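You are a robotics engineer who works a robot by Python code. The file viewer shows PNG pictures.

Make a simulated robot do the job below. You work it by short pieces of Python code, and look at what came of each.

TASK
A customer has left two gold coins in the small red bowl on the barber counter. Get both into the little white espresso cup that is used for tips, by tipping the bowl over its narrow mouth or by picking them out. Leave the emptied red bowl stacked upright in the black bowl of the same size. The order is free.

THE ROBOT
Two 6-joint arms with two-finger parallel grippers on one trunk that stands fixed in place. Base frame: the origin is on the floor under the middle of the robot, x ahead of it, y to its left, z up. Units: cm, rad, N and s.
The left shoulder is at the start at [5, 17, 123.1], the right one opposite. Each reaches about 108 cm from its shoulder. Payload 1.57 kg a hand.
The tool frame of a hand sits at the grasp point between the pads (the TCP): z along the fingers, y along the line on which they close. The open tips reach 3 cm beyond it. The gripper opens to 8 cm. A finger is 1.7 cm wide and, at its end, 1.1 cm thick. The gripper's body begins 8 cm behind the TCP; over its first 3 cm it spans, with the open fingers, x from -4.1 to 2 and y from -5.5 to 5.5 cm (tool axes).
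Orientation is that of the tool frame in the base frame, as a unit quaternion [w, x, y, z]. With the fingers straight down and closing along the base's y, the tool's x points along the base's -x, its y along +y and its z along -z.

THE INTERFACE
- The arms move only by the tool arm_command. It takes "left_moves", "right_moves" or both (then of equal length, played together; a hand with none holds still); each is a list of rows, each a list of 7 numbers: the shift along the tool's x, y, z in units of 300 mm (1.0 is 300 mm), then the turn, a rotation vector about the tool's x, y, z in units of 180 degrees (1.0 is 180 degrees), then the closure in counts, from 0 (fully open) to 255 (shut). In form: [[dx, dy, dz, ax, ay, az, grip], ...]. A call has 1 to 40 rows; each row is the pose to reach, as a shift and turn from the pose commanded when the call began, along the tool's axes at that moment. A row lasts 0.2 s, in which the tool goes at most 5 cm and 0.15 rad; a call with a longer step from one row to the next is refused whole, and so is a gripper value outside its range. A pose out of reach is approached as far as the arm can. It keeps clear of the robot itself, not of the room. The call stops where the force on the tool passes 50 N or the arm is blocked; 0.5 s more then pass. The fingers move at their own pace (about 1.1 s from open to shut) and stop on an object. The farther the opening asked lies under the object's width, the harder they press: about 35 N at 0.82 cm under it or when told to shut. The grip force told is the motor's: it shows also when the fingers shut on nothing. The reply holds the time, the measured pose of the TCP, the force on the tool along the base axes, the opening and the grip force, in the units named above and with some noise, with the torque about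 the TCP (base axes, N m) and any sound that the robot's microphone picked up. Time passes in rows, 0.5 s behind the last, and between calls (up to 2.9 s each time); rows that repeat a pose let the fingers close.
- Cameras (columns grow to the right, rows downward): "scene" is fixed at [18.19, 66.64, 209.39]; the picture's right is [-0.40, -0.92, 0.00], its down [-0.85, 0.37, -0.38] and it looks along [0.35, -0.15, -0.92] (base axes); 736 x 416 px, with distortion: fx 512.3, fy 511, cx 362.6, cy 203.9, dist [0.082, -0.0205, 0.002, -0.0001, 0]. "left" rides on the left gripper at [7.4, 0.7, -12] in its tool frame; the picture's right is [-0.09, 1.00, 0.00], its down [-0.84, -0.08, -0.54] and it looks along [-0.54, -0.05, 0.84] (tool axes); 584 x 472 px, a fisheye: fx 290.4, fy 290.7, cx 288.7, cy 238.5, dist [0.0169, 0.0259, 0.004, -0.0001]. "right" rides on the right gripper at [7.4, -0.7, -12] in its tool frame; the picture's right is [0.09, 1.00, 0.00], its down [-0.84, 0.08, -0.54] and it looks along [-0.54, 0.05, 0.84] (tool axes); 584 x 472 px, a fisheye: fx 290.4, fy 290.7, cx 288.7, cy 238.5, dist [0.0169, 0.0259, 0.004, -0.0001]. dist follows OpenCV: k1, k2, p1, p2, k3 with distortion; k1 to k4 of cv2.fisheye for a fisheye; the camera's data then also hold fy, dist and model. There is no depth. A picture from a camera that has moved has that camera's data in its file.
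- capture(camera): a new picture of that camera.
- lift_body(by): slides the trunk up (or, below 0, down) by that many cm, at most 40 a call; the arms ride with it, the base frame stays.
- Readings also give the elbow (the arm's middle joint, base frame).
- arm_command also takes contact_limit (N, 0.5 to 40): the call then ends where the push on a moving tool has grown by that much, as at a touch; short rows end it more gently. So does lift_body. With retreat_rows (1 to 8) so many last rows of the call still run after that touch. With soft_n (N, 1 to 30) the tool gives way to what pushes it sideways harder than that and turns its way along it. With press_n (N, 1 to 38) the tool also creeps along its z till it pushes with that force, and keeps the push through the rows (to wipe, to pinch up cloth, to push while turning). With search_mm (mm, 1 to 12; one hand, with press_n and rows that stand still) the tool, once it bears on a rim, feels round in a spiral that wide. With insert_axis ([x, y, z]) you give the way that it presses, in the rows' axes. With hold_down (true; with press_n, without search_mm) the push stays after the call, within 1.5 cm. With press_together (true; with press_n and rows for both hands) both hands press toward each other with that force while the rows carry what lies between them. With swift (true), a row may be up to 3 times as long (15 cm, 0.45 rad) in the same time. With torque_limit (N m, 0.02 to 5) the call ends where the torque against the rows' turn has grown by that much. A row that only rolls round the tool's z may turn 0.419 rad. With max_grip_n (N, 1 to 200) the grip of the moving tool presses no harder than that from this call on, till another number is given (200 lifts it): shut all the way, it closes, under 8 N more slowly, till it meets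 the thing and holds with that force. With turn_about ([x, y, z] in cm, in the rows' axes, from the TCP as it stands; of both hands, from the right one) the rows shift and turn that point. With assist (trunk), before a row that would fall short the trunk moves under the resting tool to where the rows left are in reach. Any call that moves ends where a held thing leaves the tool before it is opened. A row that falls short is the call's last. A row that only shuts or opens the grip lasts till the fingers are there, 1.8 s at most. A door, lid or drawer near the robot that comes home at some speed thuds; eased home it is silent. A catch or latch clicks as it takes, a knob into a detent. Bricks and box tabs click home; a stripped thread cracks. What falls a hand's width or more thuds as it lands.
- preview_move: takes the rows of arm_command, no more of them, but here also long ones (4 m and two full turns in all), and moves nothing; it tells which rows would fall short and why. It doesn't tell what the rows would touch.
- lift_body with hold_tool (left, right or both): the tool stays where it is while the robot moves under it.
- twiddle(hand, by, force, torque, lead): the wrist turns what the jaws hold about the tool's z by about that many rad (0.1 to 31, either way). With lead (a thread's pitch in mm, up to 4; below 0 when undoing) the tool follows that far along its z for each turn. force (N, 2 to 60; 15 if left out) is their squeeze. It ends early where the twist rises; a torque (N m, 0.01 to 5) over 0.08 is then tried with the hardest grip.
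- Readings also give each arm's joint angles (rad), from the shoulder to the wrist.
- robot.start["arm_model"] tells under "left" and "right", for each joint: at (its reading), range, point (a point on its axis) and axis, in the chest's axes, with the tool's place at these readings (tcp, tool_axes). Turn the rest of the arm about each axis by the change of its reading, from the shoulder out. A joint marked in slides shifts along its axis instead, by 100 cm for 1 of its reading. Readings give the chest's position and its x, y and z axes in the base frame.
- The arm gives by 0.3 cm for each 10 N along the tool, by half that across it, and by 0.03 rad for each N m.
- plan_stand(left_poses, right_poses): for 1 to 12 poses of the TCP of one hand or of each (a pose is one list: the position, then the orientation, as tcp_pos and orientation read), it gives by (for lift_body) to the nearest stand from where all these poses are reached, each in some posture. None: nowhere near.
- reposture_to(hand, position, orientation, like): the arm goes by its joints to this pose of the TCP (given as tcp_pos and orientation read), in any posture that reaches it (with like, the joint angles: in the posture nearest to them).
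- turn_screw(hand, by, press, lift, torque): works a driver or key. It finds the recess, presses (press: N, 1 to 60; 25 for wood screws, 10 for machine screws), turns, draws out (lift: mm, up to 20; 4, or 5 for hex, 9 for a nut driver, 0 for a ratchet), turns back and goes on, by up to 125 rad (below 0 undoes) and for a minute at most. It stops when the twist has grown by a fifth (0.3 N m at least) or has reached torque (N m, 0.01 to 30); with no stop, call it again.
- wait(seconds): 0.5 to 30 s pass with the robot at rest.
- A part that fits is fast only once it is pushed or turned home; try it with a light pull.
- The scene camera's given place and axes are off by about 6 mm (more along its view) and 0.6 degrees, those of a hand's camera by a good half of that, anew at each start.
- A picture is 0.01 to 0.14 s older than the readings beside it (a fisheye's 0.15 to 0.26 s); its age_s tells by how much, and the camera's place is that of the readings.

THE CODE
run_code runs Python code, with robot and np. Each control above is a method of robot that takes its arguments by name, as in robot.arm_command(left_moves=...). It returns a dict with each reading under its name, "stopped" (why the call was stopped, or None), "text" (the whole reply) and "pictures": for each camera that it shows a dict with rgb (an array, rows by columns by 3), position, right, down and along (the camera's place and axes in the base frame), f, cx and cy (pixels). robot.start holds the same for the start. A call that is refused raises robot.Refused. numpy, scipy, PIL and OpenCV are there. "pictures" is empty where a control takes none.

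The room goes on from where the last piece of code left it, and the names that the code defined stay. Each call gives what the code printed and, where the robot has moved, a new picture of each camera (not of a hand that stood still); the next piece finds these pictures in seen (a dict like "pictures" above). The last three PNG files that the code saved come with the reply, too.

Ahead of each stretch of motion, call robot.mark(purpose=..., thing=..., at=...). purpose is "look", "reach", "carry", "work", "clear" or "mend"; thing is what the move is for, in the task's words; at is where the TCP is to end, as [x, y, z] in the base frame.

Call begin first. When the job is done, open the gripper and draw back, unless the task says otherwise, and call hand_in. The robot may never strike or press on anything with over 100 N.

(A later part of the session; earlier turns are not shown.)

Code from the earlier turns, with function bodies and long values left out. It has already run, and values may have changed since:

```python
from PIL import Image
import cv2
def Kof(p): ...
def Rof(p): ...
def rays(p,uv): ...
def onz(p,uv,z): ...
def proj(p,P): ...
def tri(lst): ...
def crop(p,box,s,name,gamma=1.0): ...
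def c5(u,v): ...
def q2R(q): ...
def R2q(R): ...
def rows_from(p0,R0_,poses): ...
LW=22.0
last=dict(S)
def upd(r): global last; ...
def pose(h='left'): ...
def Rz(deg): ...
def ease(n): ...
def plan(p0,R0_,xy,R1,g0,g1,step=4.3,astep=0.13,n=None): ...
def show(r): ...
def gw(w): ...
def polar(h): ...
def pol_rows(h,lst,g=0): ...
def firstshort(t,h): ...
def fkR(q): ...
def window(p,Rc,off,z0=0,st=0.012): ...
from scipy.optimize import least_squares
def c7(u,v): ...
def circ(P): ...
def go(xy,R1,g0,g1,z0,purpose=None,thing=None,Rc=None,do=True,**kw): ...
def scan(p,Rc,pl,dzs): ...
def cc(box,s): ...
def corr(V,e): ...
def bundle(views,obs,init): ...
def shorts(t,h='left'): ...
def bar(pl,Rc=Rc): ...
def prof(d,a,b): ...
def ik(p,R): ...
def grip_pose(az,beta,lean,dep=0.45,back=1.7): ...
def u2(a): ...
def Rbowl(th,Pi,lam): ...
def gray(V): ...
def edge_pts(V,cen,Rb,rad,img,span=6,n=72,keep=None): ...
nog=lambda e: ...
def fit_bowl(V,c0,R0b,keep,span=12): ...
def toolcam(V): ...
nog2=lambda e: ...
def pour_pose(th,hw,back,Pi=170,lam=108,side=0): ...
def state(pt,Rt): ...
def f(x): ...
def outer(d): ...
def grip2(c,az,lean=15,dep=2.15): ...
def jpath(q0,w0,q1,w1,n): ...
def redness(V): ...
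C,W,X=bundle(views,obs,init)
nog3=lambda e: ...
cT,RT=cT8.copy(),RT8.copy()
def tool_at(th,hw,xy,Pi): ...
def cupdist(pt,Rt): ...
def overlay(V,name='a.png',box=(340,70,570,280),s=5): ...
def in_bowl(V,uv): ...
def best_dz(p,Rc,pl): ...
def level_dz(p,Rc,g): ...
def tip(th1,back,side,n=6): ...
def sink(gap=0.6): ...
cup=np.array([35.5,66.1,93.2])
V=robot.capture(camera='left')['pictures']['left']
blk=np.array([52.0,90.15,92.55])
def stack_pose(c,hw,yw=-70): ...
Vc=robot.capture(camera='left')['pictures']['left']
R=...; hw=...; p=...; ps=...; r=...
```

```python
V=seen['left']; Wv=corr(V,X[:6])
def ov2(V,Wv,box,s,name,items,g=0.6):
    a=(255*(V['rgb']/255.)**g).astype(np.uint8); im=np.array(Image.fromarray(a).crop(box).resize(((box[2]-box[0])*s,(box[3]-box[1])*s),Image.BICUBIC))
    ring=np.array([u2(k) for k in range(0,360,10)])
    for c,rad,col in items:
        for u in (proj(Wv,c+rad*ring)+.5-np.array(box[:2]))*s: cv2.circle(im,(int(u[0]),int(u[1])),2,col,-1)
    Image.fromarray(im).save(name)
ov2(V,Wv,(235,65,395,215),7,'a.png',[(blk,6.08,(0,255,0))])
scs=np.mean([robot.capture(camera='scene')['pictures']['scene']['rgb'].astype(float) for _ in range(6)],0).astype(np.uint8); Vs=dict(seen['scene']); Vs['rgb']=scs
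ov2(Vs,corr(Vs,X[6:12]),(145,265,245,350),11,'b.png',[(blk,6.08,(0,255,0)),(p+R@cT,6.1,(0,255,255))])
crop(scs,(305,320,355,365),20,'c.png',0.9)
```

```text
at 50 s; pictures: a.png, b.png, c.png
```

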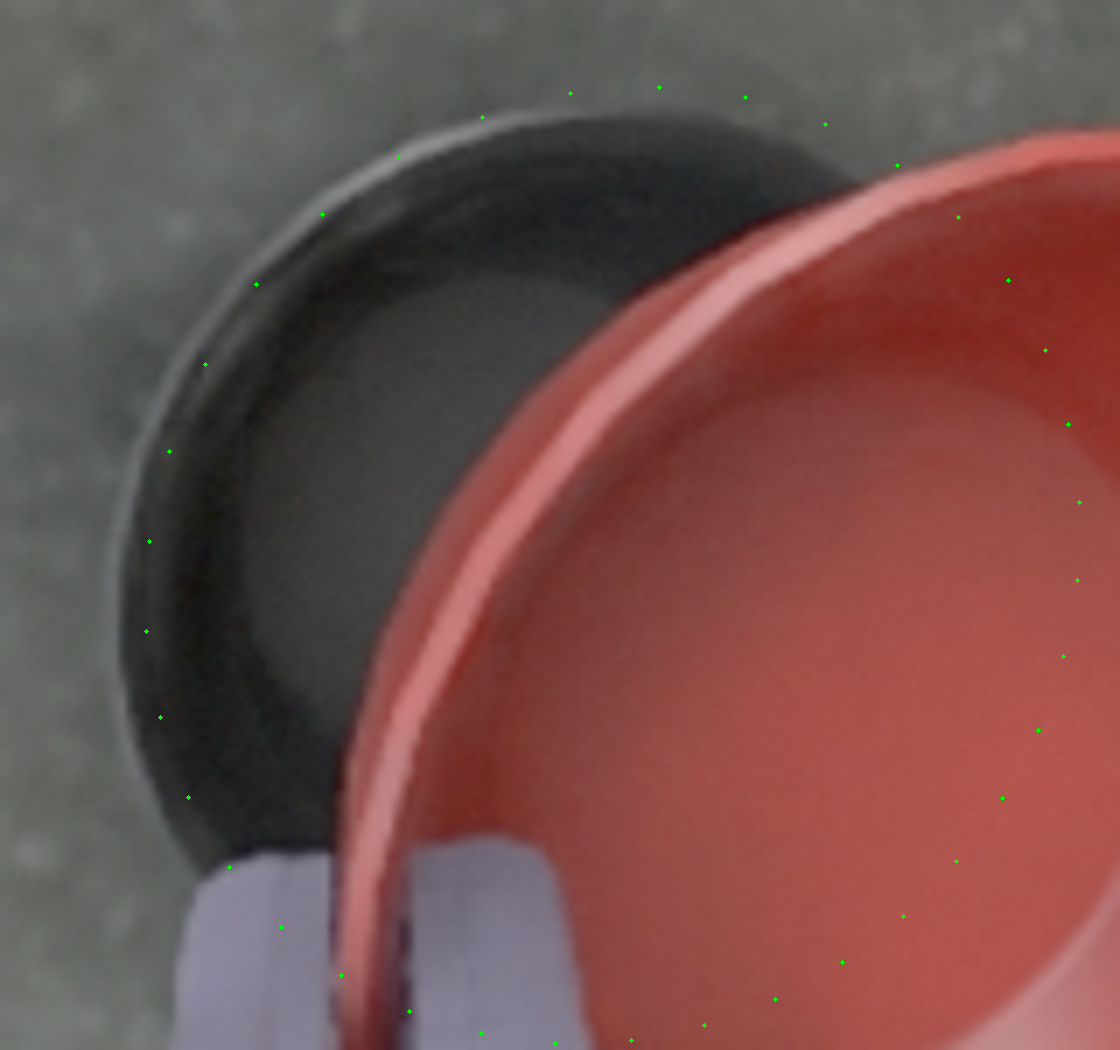

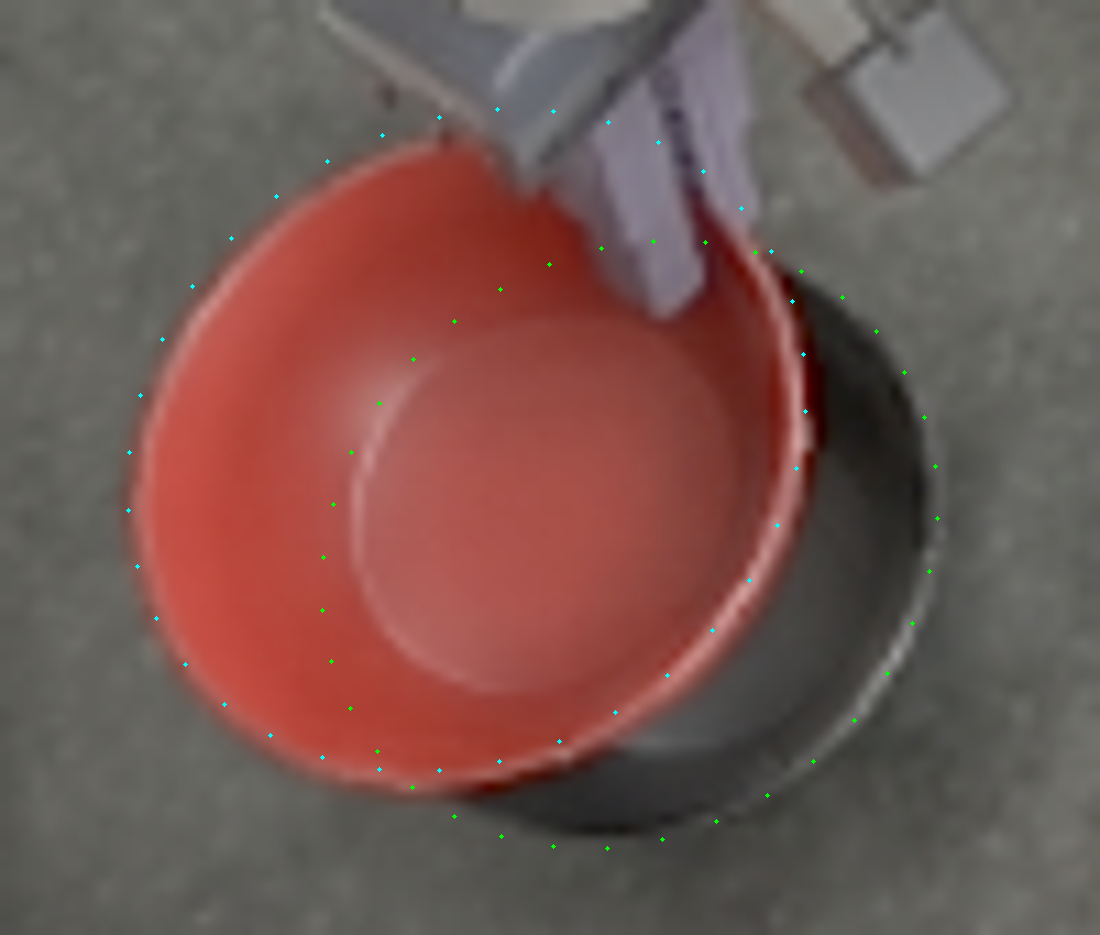

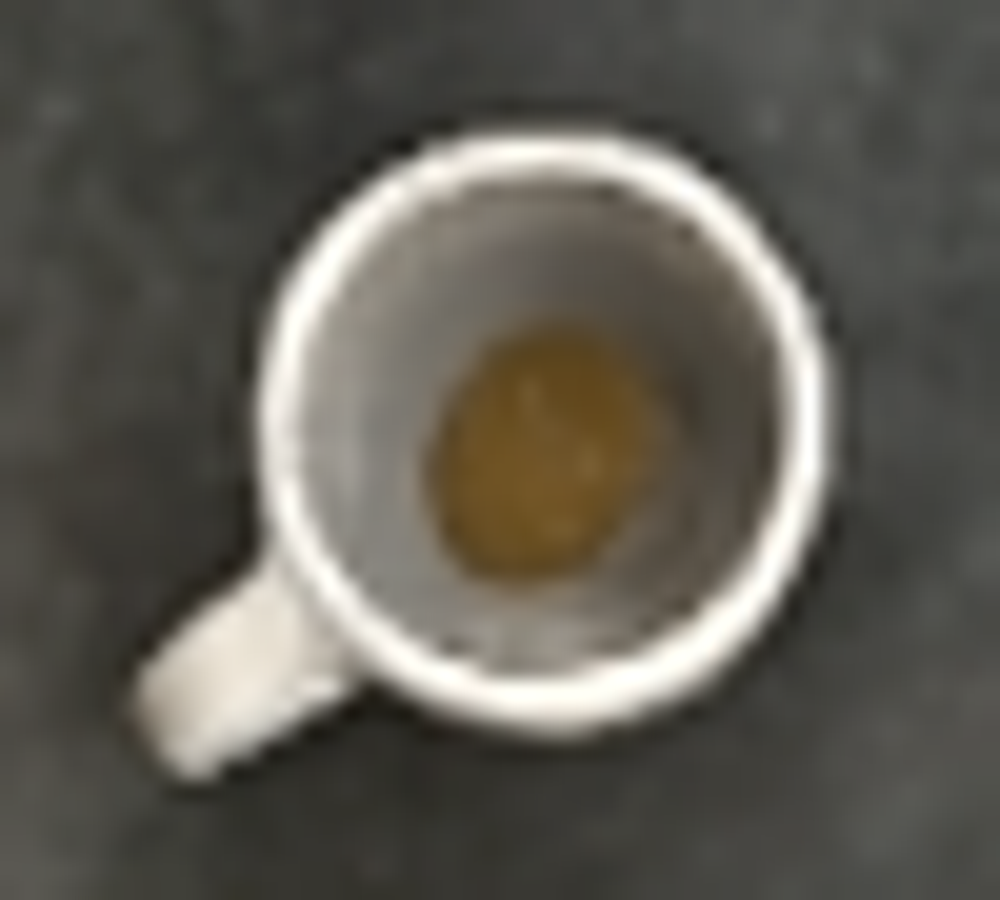

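```python
a7=cc((235,65),7)
e=[a7(*x) for x in [(190,872),(135,770),(107,650),(112,520),(150,400),(225,285),(320,192),(430,133),(540,110),(660,112),(760,132),(850,178)]]
for z in (92.3,92.6,92.9): print(z,circ(onz(Wv,e,z)))
P=onz(Wv,e,92.6); s=least_squares(lambda x:np.linalg.norm(P[:,:2]-x,axis=1)-6.1,blk[:2]); print(s.x,np.std(s.fun))
c_,R_=fit_bowl(toolcam(V),cT,RT,nog3,span=4); print(c_,R_[:,2])
blk2=np.r_[s.x,92.6]; assert np.linalg.norm(blk2-blk)<1.2
ps,Rs=stack_pose(blk2,last['chest position'][2]-0.05); qs,ws=ik(ps,Rs)
robot.mark(purpose='carry',thing='emptied red bowl, into the black bowl',at=[float(ps[0]),float(ps[1]),95.4])
r=upd(robot.reposture_to(hand='left',position=[float(x) for x in ps],orientation=[float(x) for x in R2q(Rs)],like=last['left_joint angles']))
p,R=pose(); c=p+R@cT; print(r['time_s'],c)
r=upd(robot.lift_body(by=float(92.6+3.3-c[2]))); show(r)
p,R=pose(); c=p+R@cT; print(c)
if r['stopped'] is None and np.linalg.norm(r['left_contact_force'])<2.5:
    r=upd(robot.lift_body(by=-1.8,contact_limit=2.0)); show(r); p,R=pose(); print(p+R@cT)
```

```text
92.3 [52.37  89.75   6.     0.025]
92.6 [52.353 89.618  5.922  0.025]
92.9 [52.336 89.485  5.844  0.025]
[52.416 89.835] 0.06268070762176442
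fit 75 0.014120920295948374
[-0.055  5.634  2.09 ] [ 0.004  0.245 -0.97 ]
50.7 [ 52.482  89.848 103.234]
stopped None
time_s 52.1
left_tcp_pos [55.79, 85.02, 96.55]
left_orientation [-0.04, -0.297, 0.947, 0.115]
left_contact_force [0.1, 0.7, -1.3]
left_moment [-0.05, -0.01, 0.03]
left_grip_width 0.43
left_grasp_force 35.3
left_joint angles [0.867, 0.0, 0.206, 0.227, -0.239, -1.517, -0.251]
right_tcp_pos [78.64, -8.1, 95.95]
right_contact_force [-0.2, 0.0, 1.2]
chest position [0.06, 0.17, 118.04]
[52.382 89.978 95.894]
stopped the force on the tool changed by as much as was asked; the commanded pose is now the measured one
time_s 53.4
left_tcp_pos [55.83, 84.83, 95.94]
left_orientation [-0.04, -0.297, 0.947, 0.115]
left_contact_force [0.1, -0.1, -0.1]
left_moment [-0.05, 0.01, 0.01]
left_grip_width 0.43
left_grasp_force 35.1
left_joint angles [0.866, 0.0, 0.206, 0.227, -0.239, -1.517, -0.251]
right_tcp_pos [78.66, -8.22, 95.49]
right_contact_force [-0.4, -1.0, 0.6]
chest position [0.12, 0.19, 117.47]
[52.422 89.788 95.284]
at 53 s; pictures: scene, right, left
```

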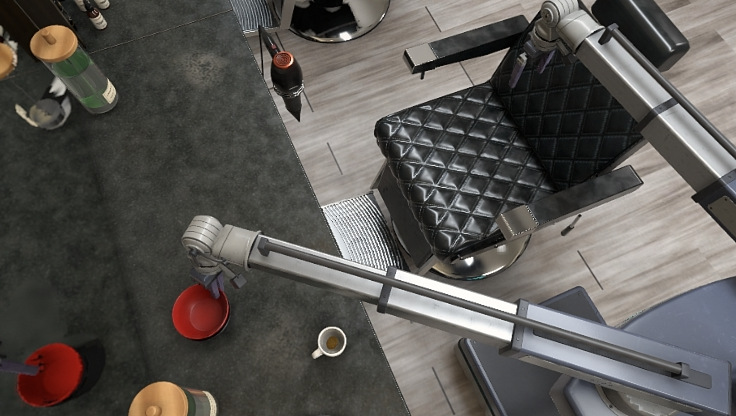

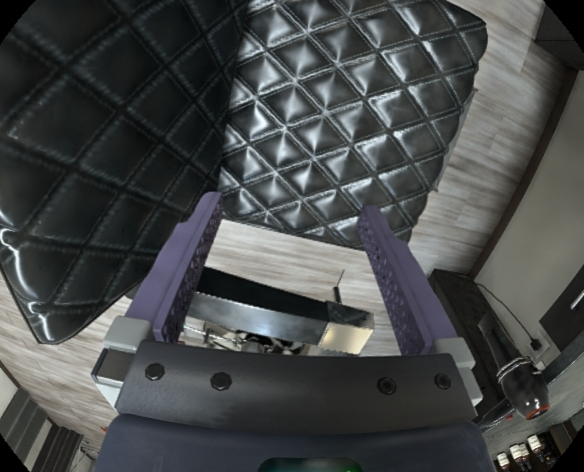

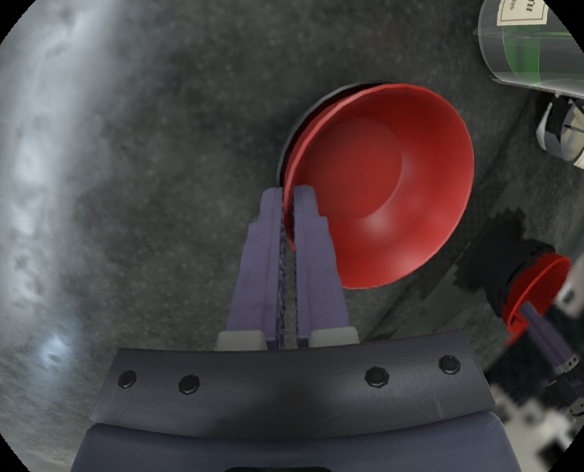

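```python
V=robot.capture(camera='left')['pictures']['left']; Wv=corr(V,X[:6])
ov2(V,Wv,(255,65,415,215),7,'a.png',[(blk2,6.1,(0,255,0))])
p,R=pose()
for y in (-0.25,-0.75,-1.3):
    q=p+R@np.array([0,y,3]); print(y,q,np.hypot(*(q-blk2)[:2]))
```

```text
-0.25 [55.536 85.213 92.969] 5.576585772719819
-0.75 [55.813 84.814 92.848] 6.0617344227720515
-1.3 [56.117 84.376 92.715] 6.595404450459467
at 53 s; pictures: a.png
```

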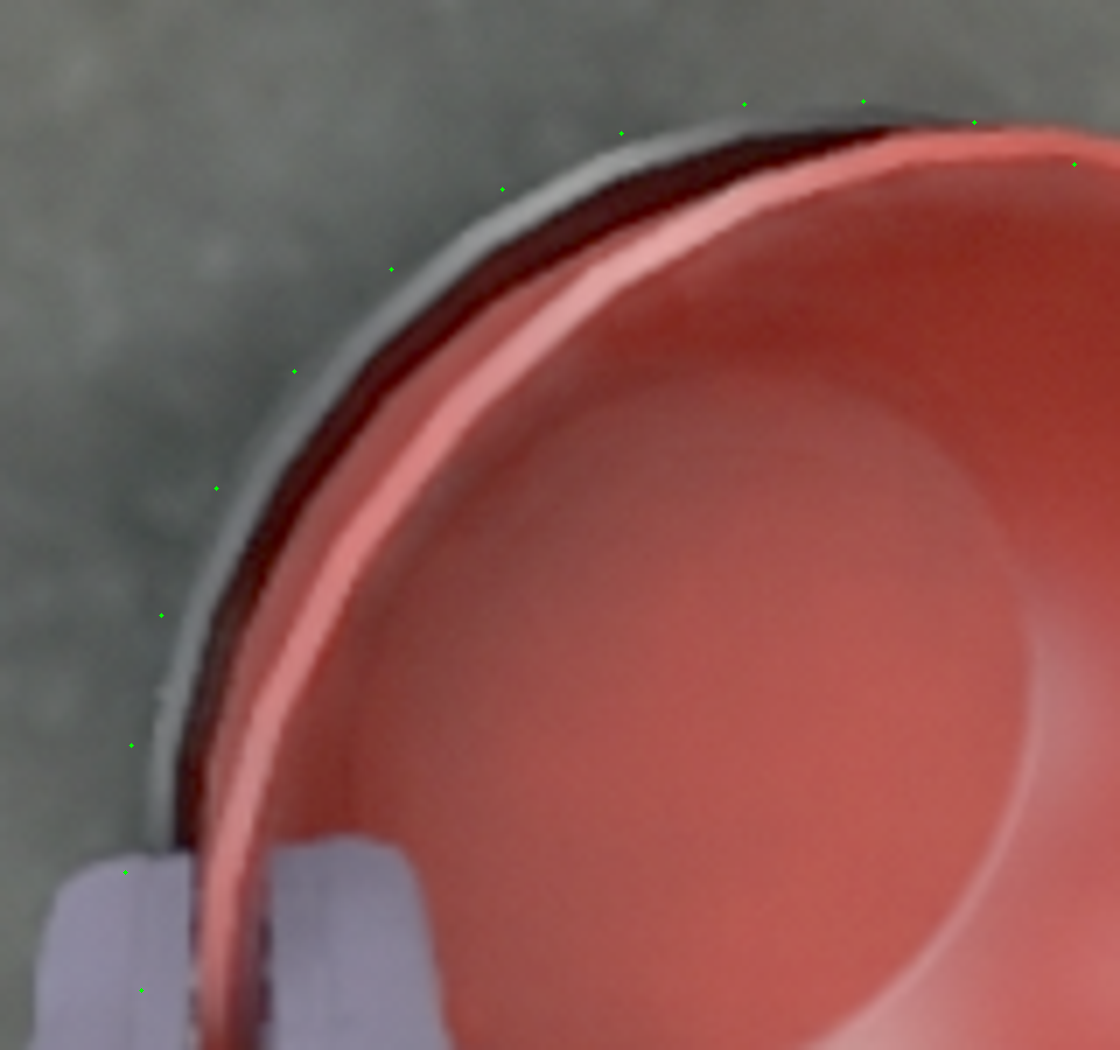

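```python
robot.mark(purpose='clear',thing='red bowl stacked in the black bowl',at=[float(p[0]),float(p[1]),float(p[2]+12)])
r=upd(robot.arm_command(left_moves=[[0,0,0,0,0,0,gw(w)] for w in (0.6,1.0,1.4,1.8,2.2,2.7)])); show(r)
V=robot.capture(camera='left')['pictures']['left']; Wv=corr(V,X[:6])
c_,R_=fit_bowl(Wv,blk2+np.array([0,0,1.2]),np.eye(3),lambda e:e[0]>352 and not(e[0]<375 and e[1]>200)); print(c_,R_[:,2])
```

```text
stopped None
time_s 54.9
left_tcp_pos [55.84, 84.84, 95.95]
left_orientation [-0.04, -0.299, 0.946, 0.117]
left_contact_force [0.0, -0.4, 0.3]
left_moment [0.01, 0.03, 0.01]
left_grip_width 2.7
left_grasp_force 0.1
left_joint angles [0.866, 0.0, 0.206, 0.227, -0.241, -1.515, -0.25]
right_tcp_pos [78.67, -8.23, 95.49]
right_contact_force [-0.2, 0.6, 0.7]
chest position [0.13, 0.19, 117.47]
left_mean force [0.08, 0.14, 0.71]
right_mean force [0.01, -0.08, 0.1]
left joints allow a turn about the tool's z of [2.618, -3.142]
fit 67 0.011460362432480962
[52.228 89.992 94.699] [-0.043  0.046  0.998]
at 55 s; pictures: scene, left
```

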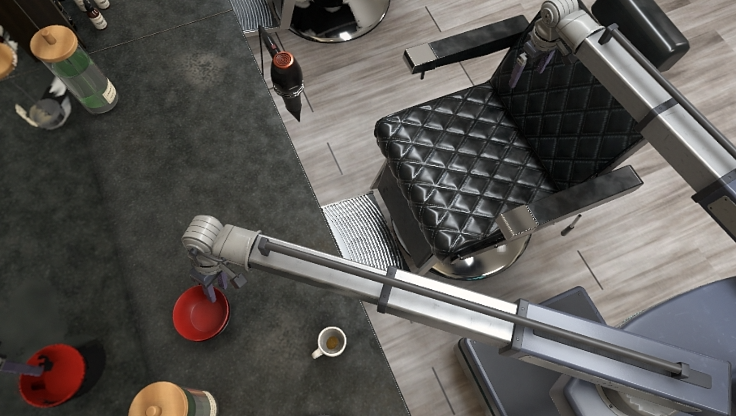

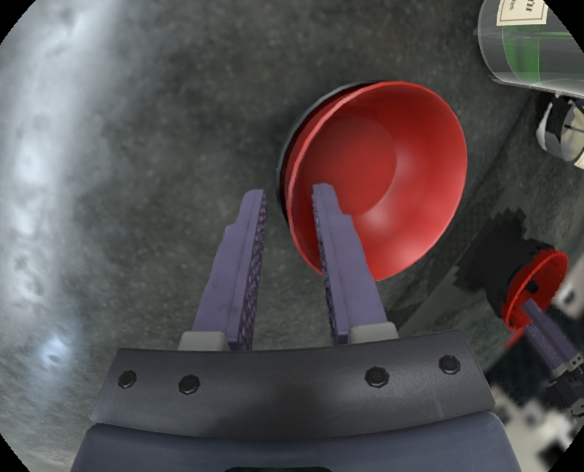

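```python
r=upd(robot.lift_body(by=9.0)); show(r)
V=robot.capture(camera='left')['pictures']['left']; Wv=corr(V,X[:6])
c_,R_=fit_bowl(Wv,c_,R_,lambda e:e[0]>325 and not(e[0]<362 and e[1]>178)); print(c_,R_[:,2])
crop(V,(240,60,430,240),6,'a.png',0.7)
```

```text
stopped None
time_s 56.5
left_tcp_pos [55.93, 85.0, 104.91]
left_orientation [-0.041, -0.297, 0.947, 0.115]
left_contact_force [0.3, 0.2, -0.3]
left_moment [0.01, 0.02, -0.04]
left_grip_width 2.7
left_grasp_force 0.1
left_joint angles [0.866, 0.0, 0.208, 0.227, -0.241, -1.518, -0.251]
right_tcp_pos [78.77, -8.05, 104.3]
right_contact_force [-0.1, -1.3, -0.7]
chest position [0.15, 0.13, 126.46]
fit 52 0.013204917287709771
[52.215 90.187 94.257] [-0.071  0.051  0.996]
at 57 s; pictures: scene, right, left, a.png
```

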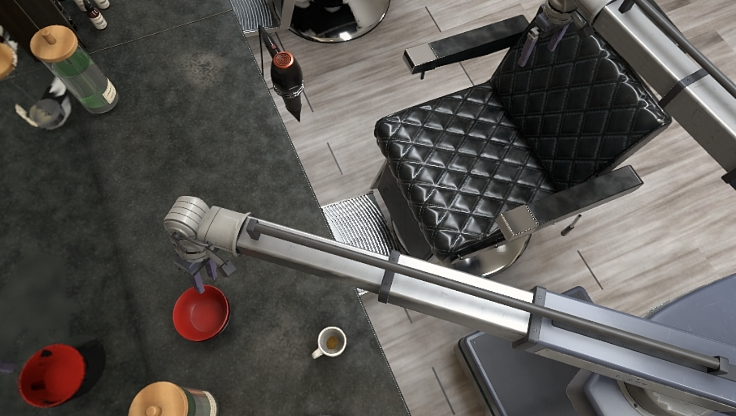

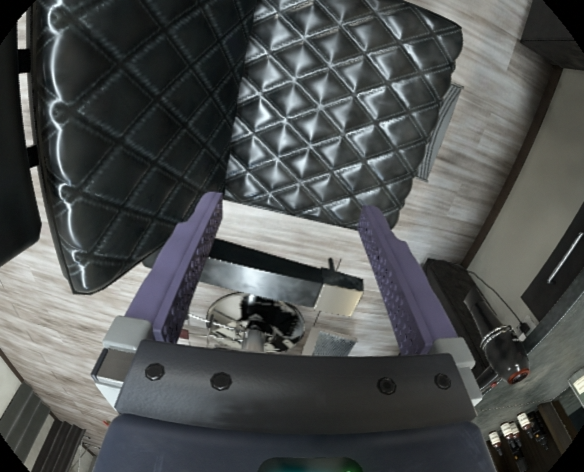

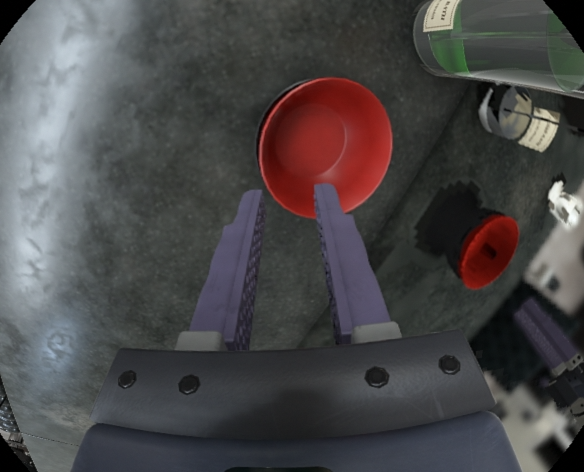

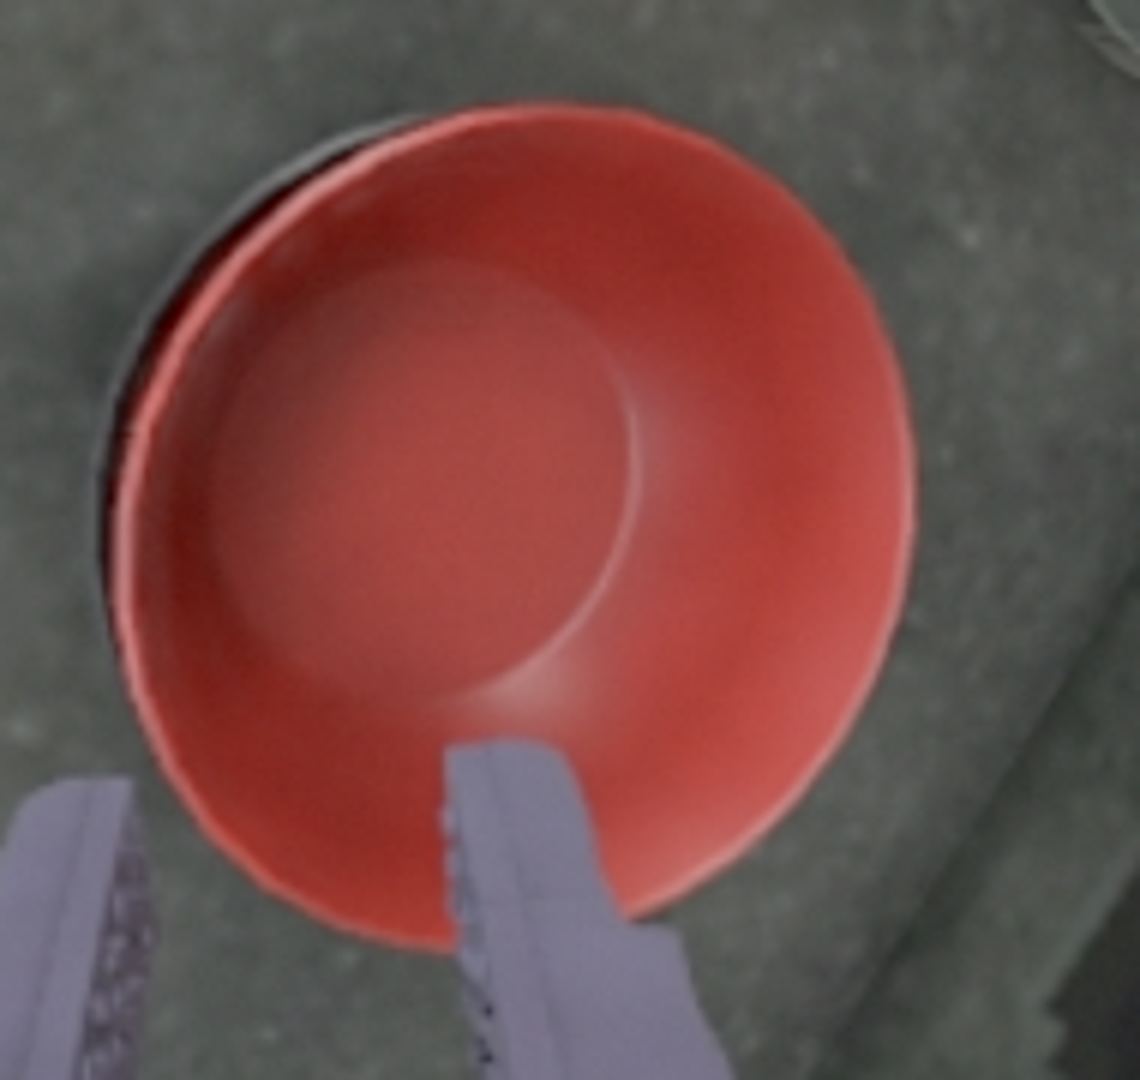

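```python
p,R=pose(); Rc=fkR(last['left_joint angles'])
pl=plan(p,Rc,(41.5,64),Rc,0,0,step=2.6)
dz,wd=best_dz(p,Rc,pl); print(len(pl),dz,wd)
if dz is not None:
    robot.mark(purpose='clear',thing='red bowl stacked in the black bowl',at=[float(x) for x in pl[-1][0]])
    r=upd(robot.arm_command(left_moves=rows_from(p,Rc,[(a+np.array([0,0,dz]),b,g) for a,b,g in pl]))); show(r)
    V=robot.capture(camera='left')['pictures']['left']; Wv=corr(V,X[:6])
    u=proj(Wv,cup)[0].astype(int); crop(V,(u[0]-60,u[1]-60,u[0]+60,u[1]+60),8,'a.png',0.9)
    u=proj(Wv,blk2)[0].astype(int); crop(V,(u[0]-65,u[1]-65,u[0]+65,u[1]+65),8,'b.png',0.7)
```

```text
14 0.024999999999999994 (-0.1, 0.15)
stopped None
time_s 60.4
left_tcp_pos [41.36, 63.74, 105.0]
left_orientation [-0.042, -0.297, 0.947, 0.116]
left_contact_force [0.4, 0.4, 0.6]
left_moment [-0.01, -0.02, -0.01]
left_grip_width 7.97
left_grasp_force 0.0
left_joint angles [0.82, 0.0, 0.08, 0.099, -0.243, -1.531, -0.208]
right_tcp_pos [78.74, -8.09, 104.35]
right_contact_force [0.4, -0.2, 0.0]
chest position [0.11, 0.08, 126.49]
left joints allow a turn about the tool's z of [2.793, -3.142]
at 60 s; pictures: scene, left, a.png, b.png
```

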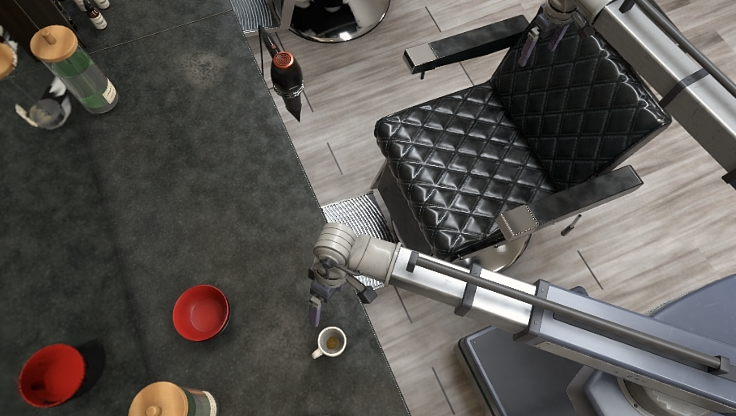

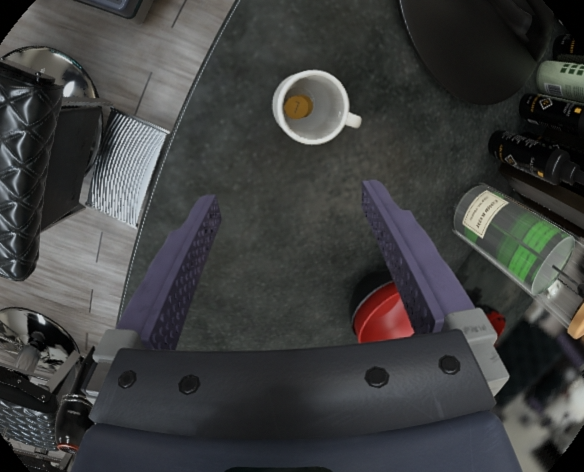

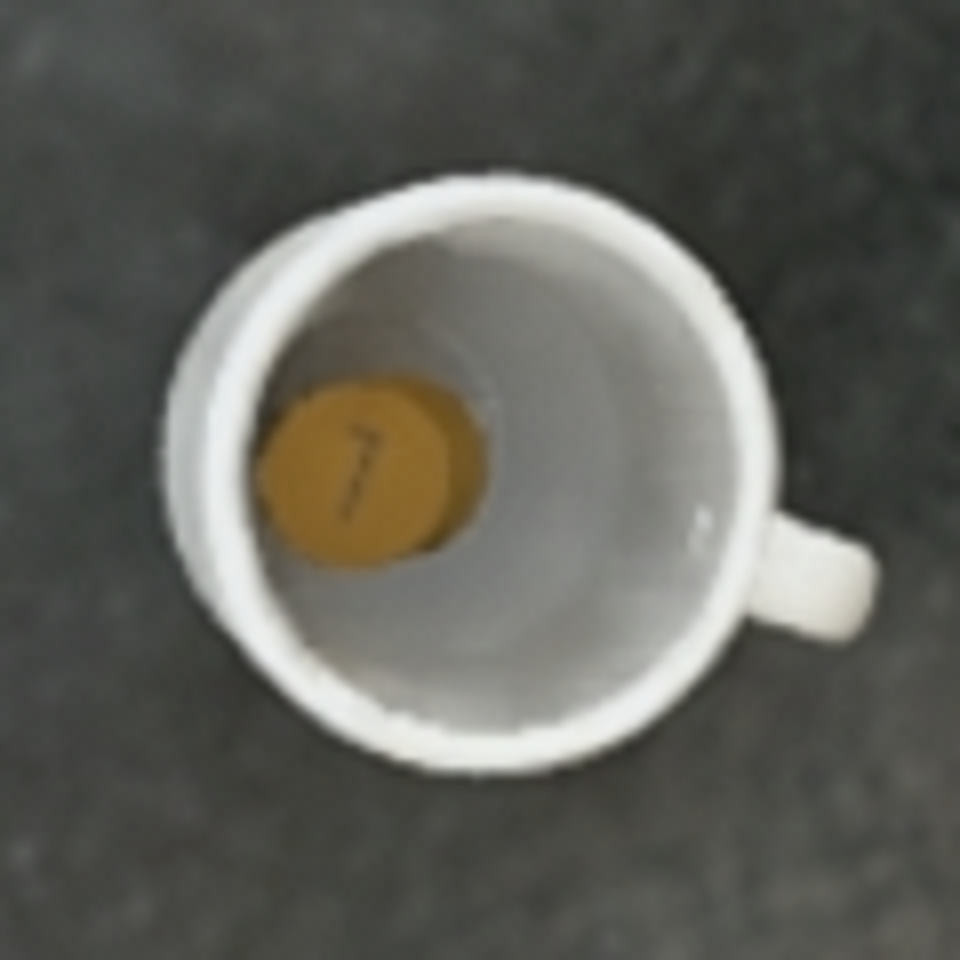

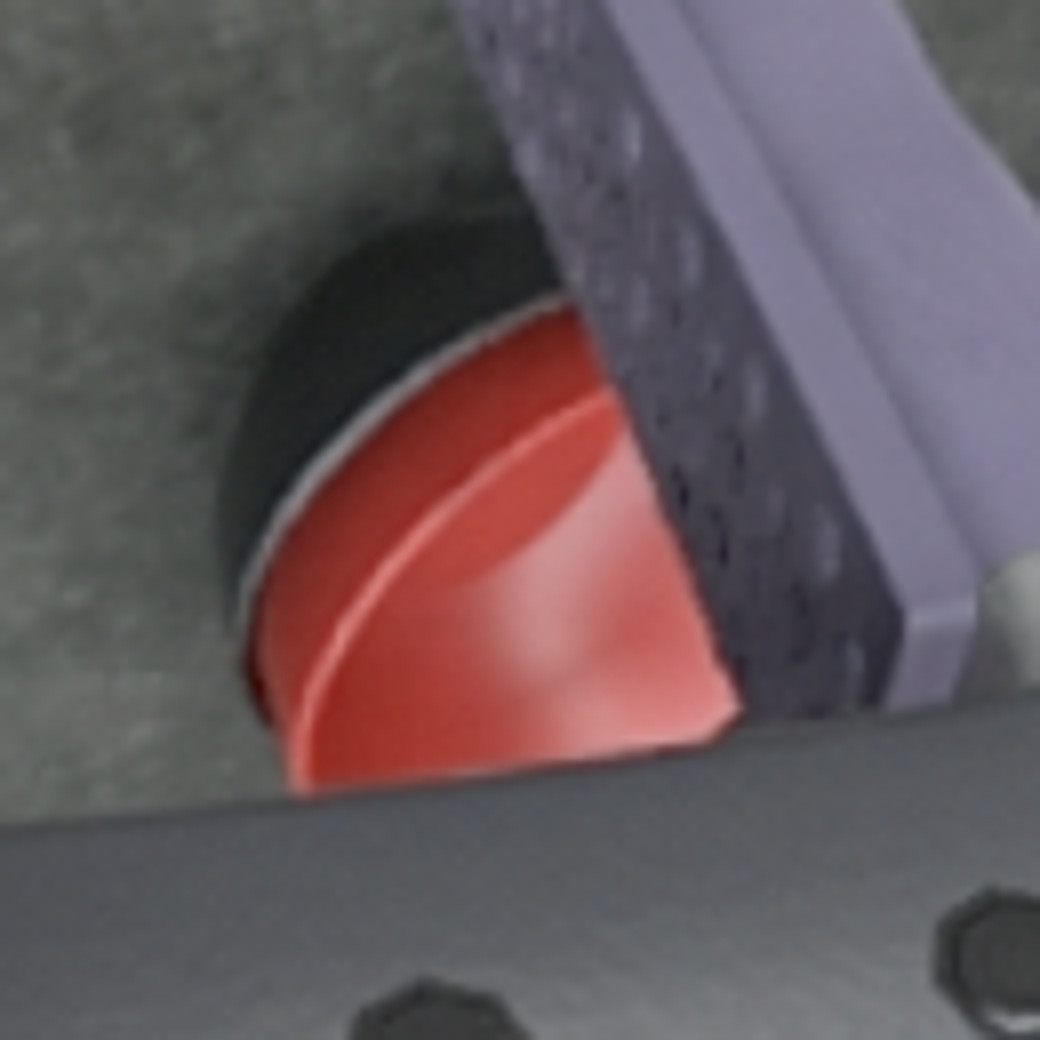

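Request:
hand_in()

```text
Handed in.
```

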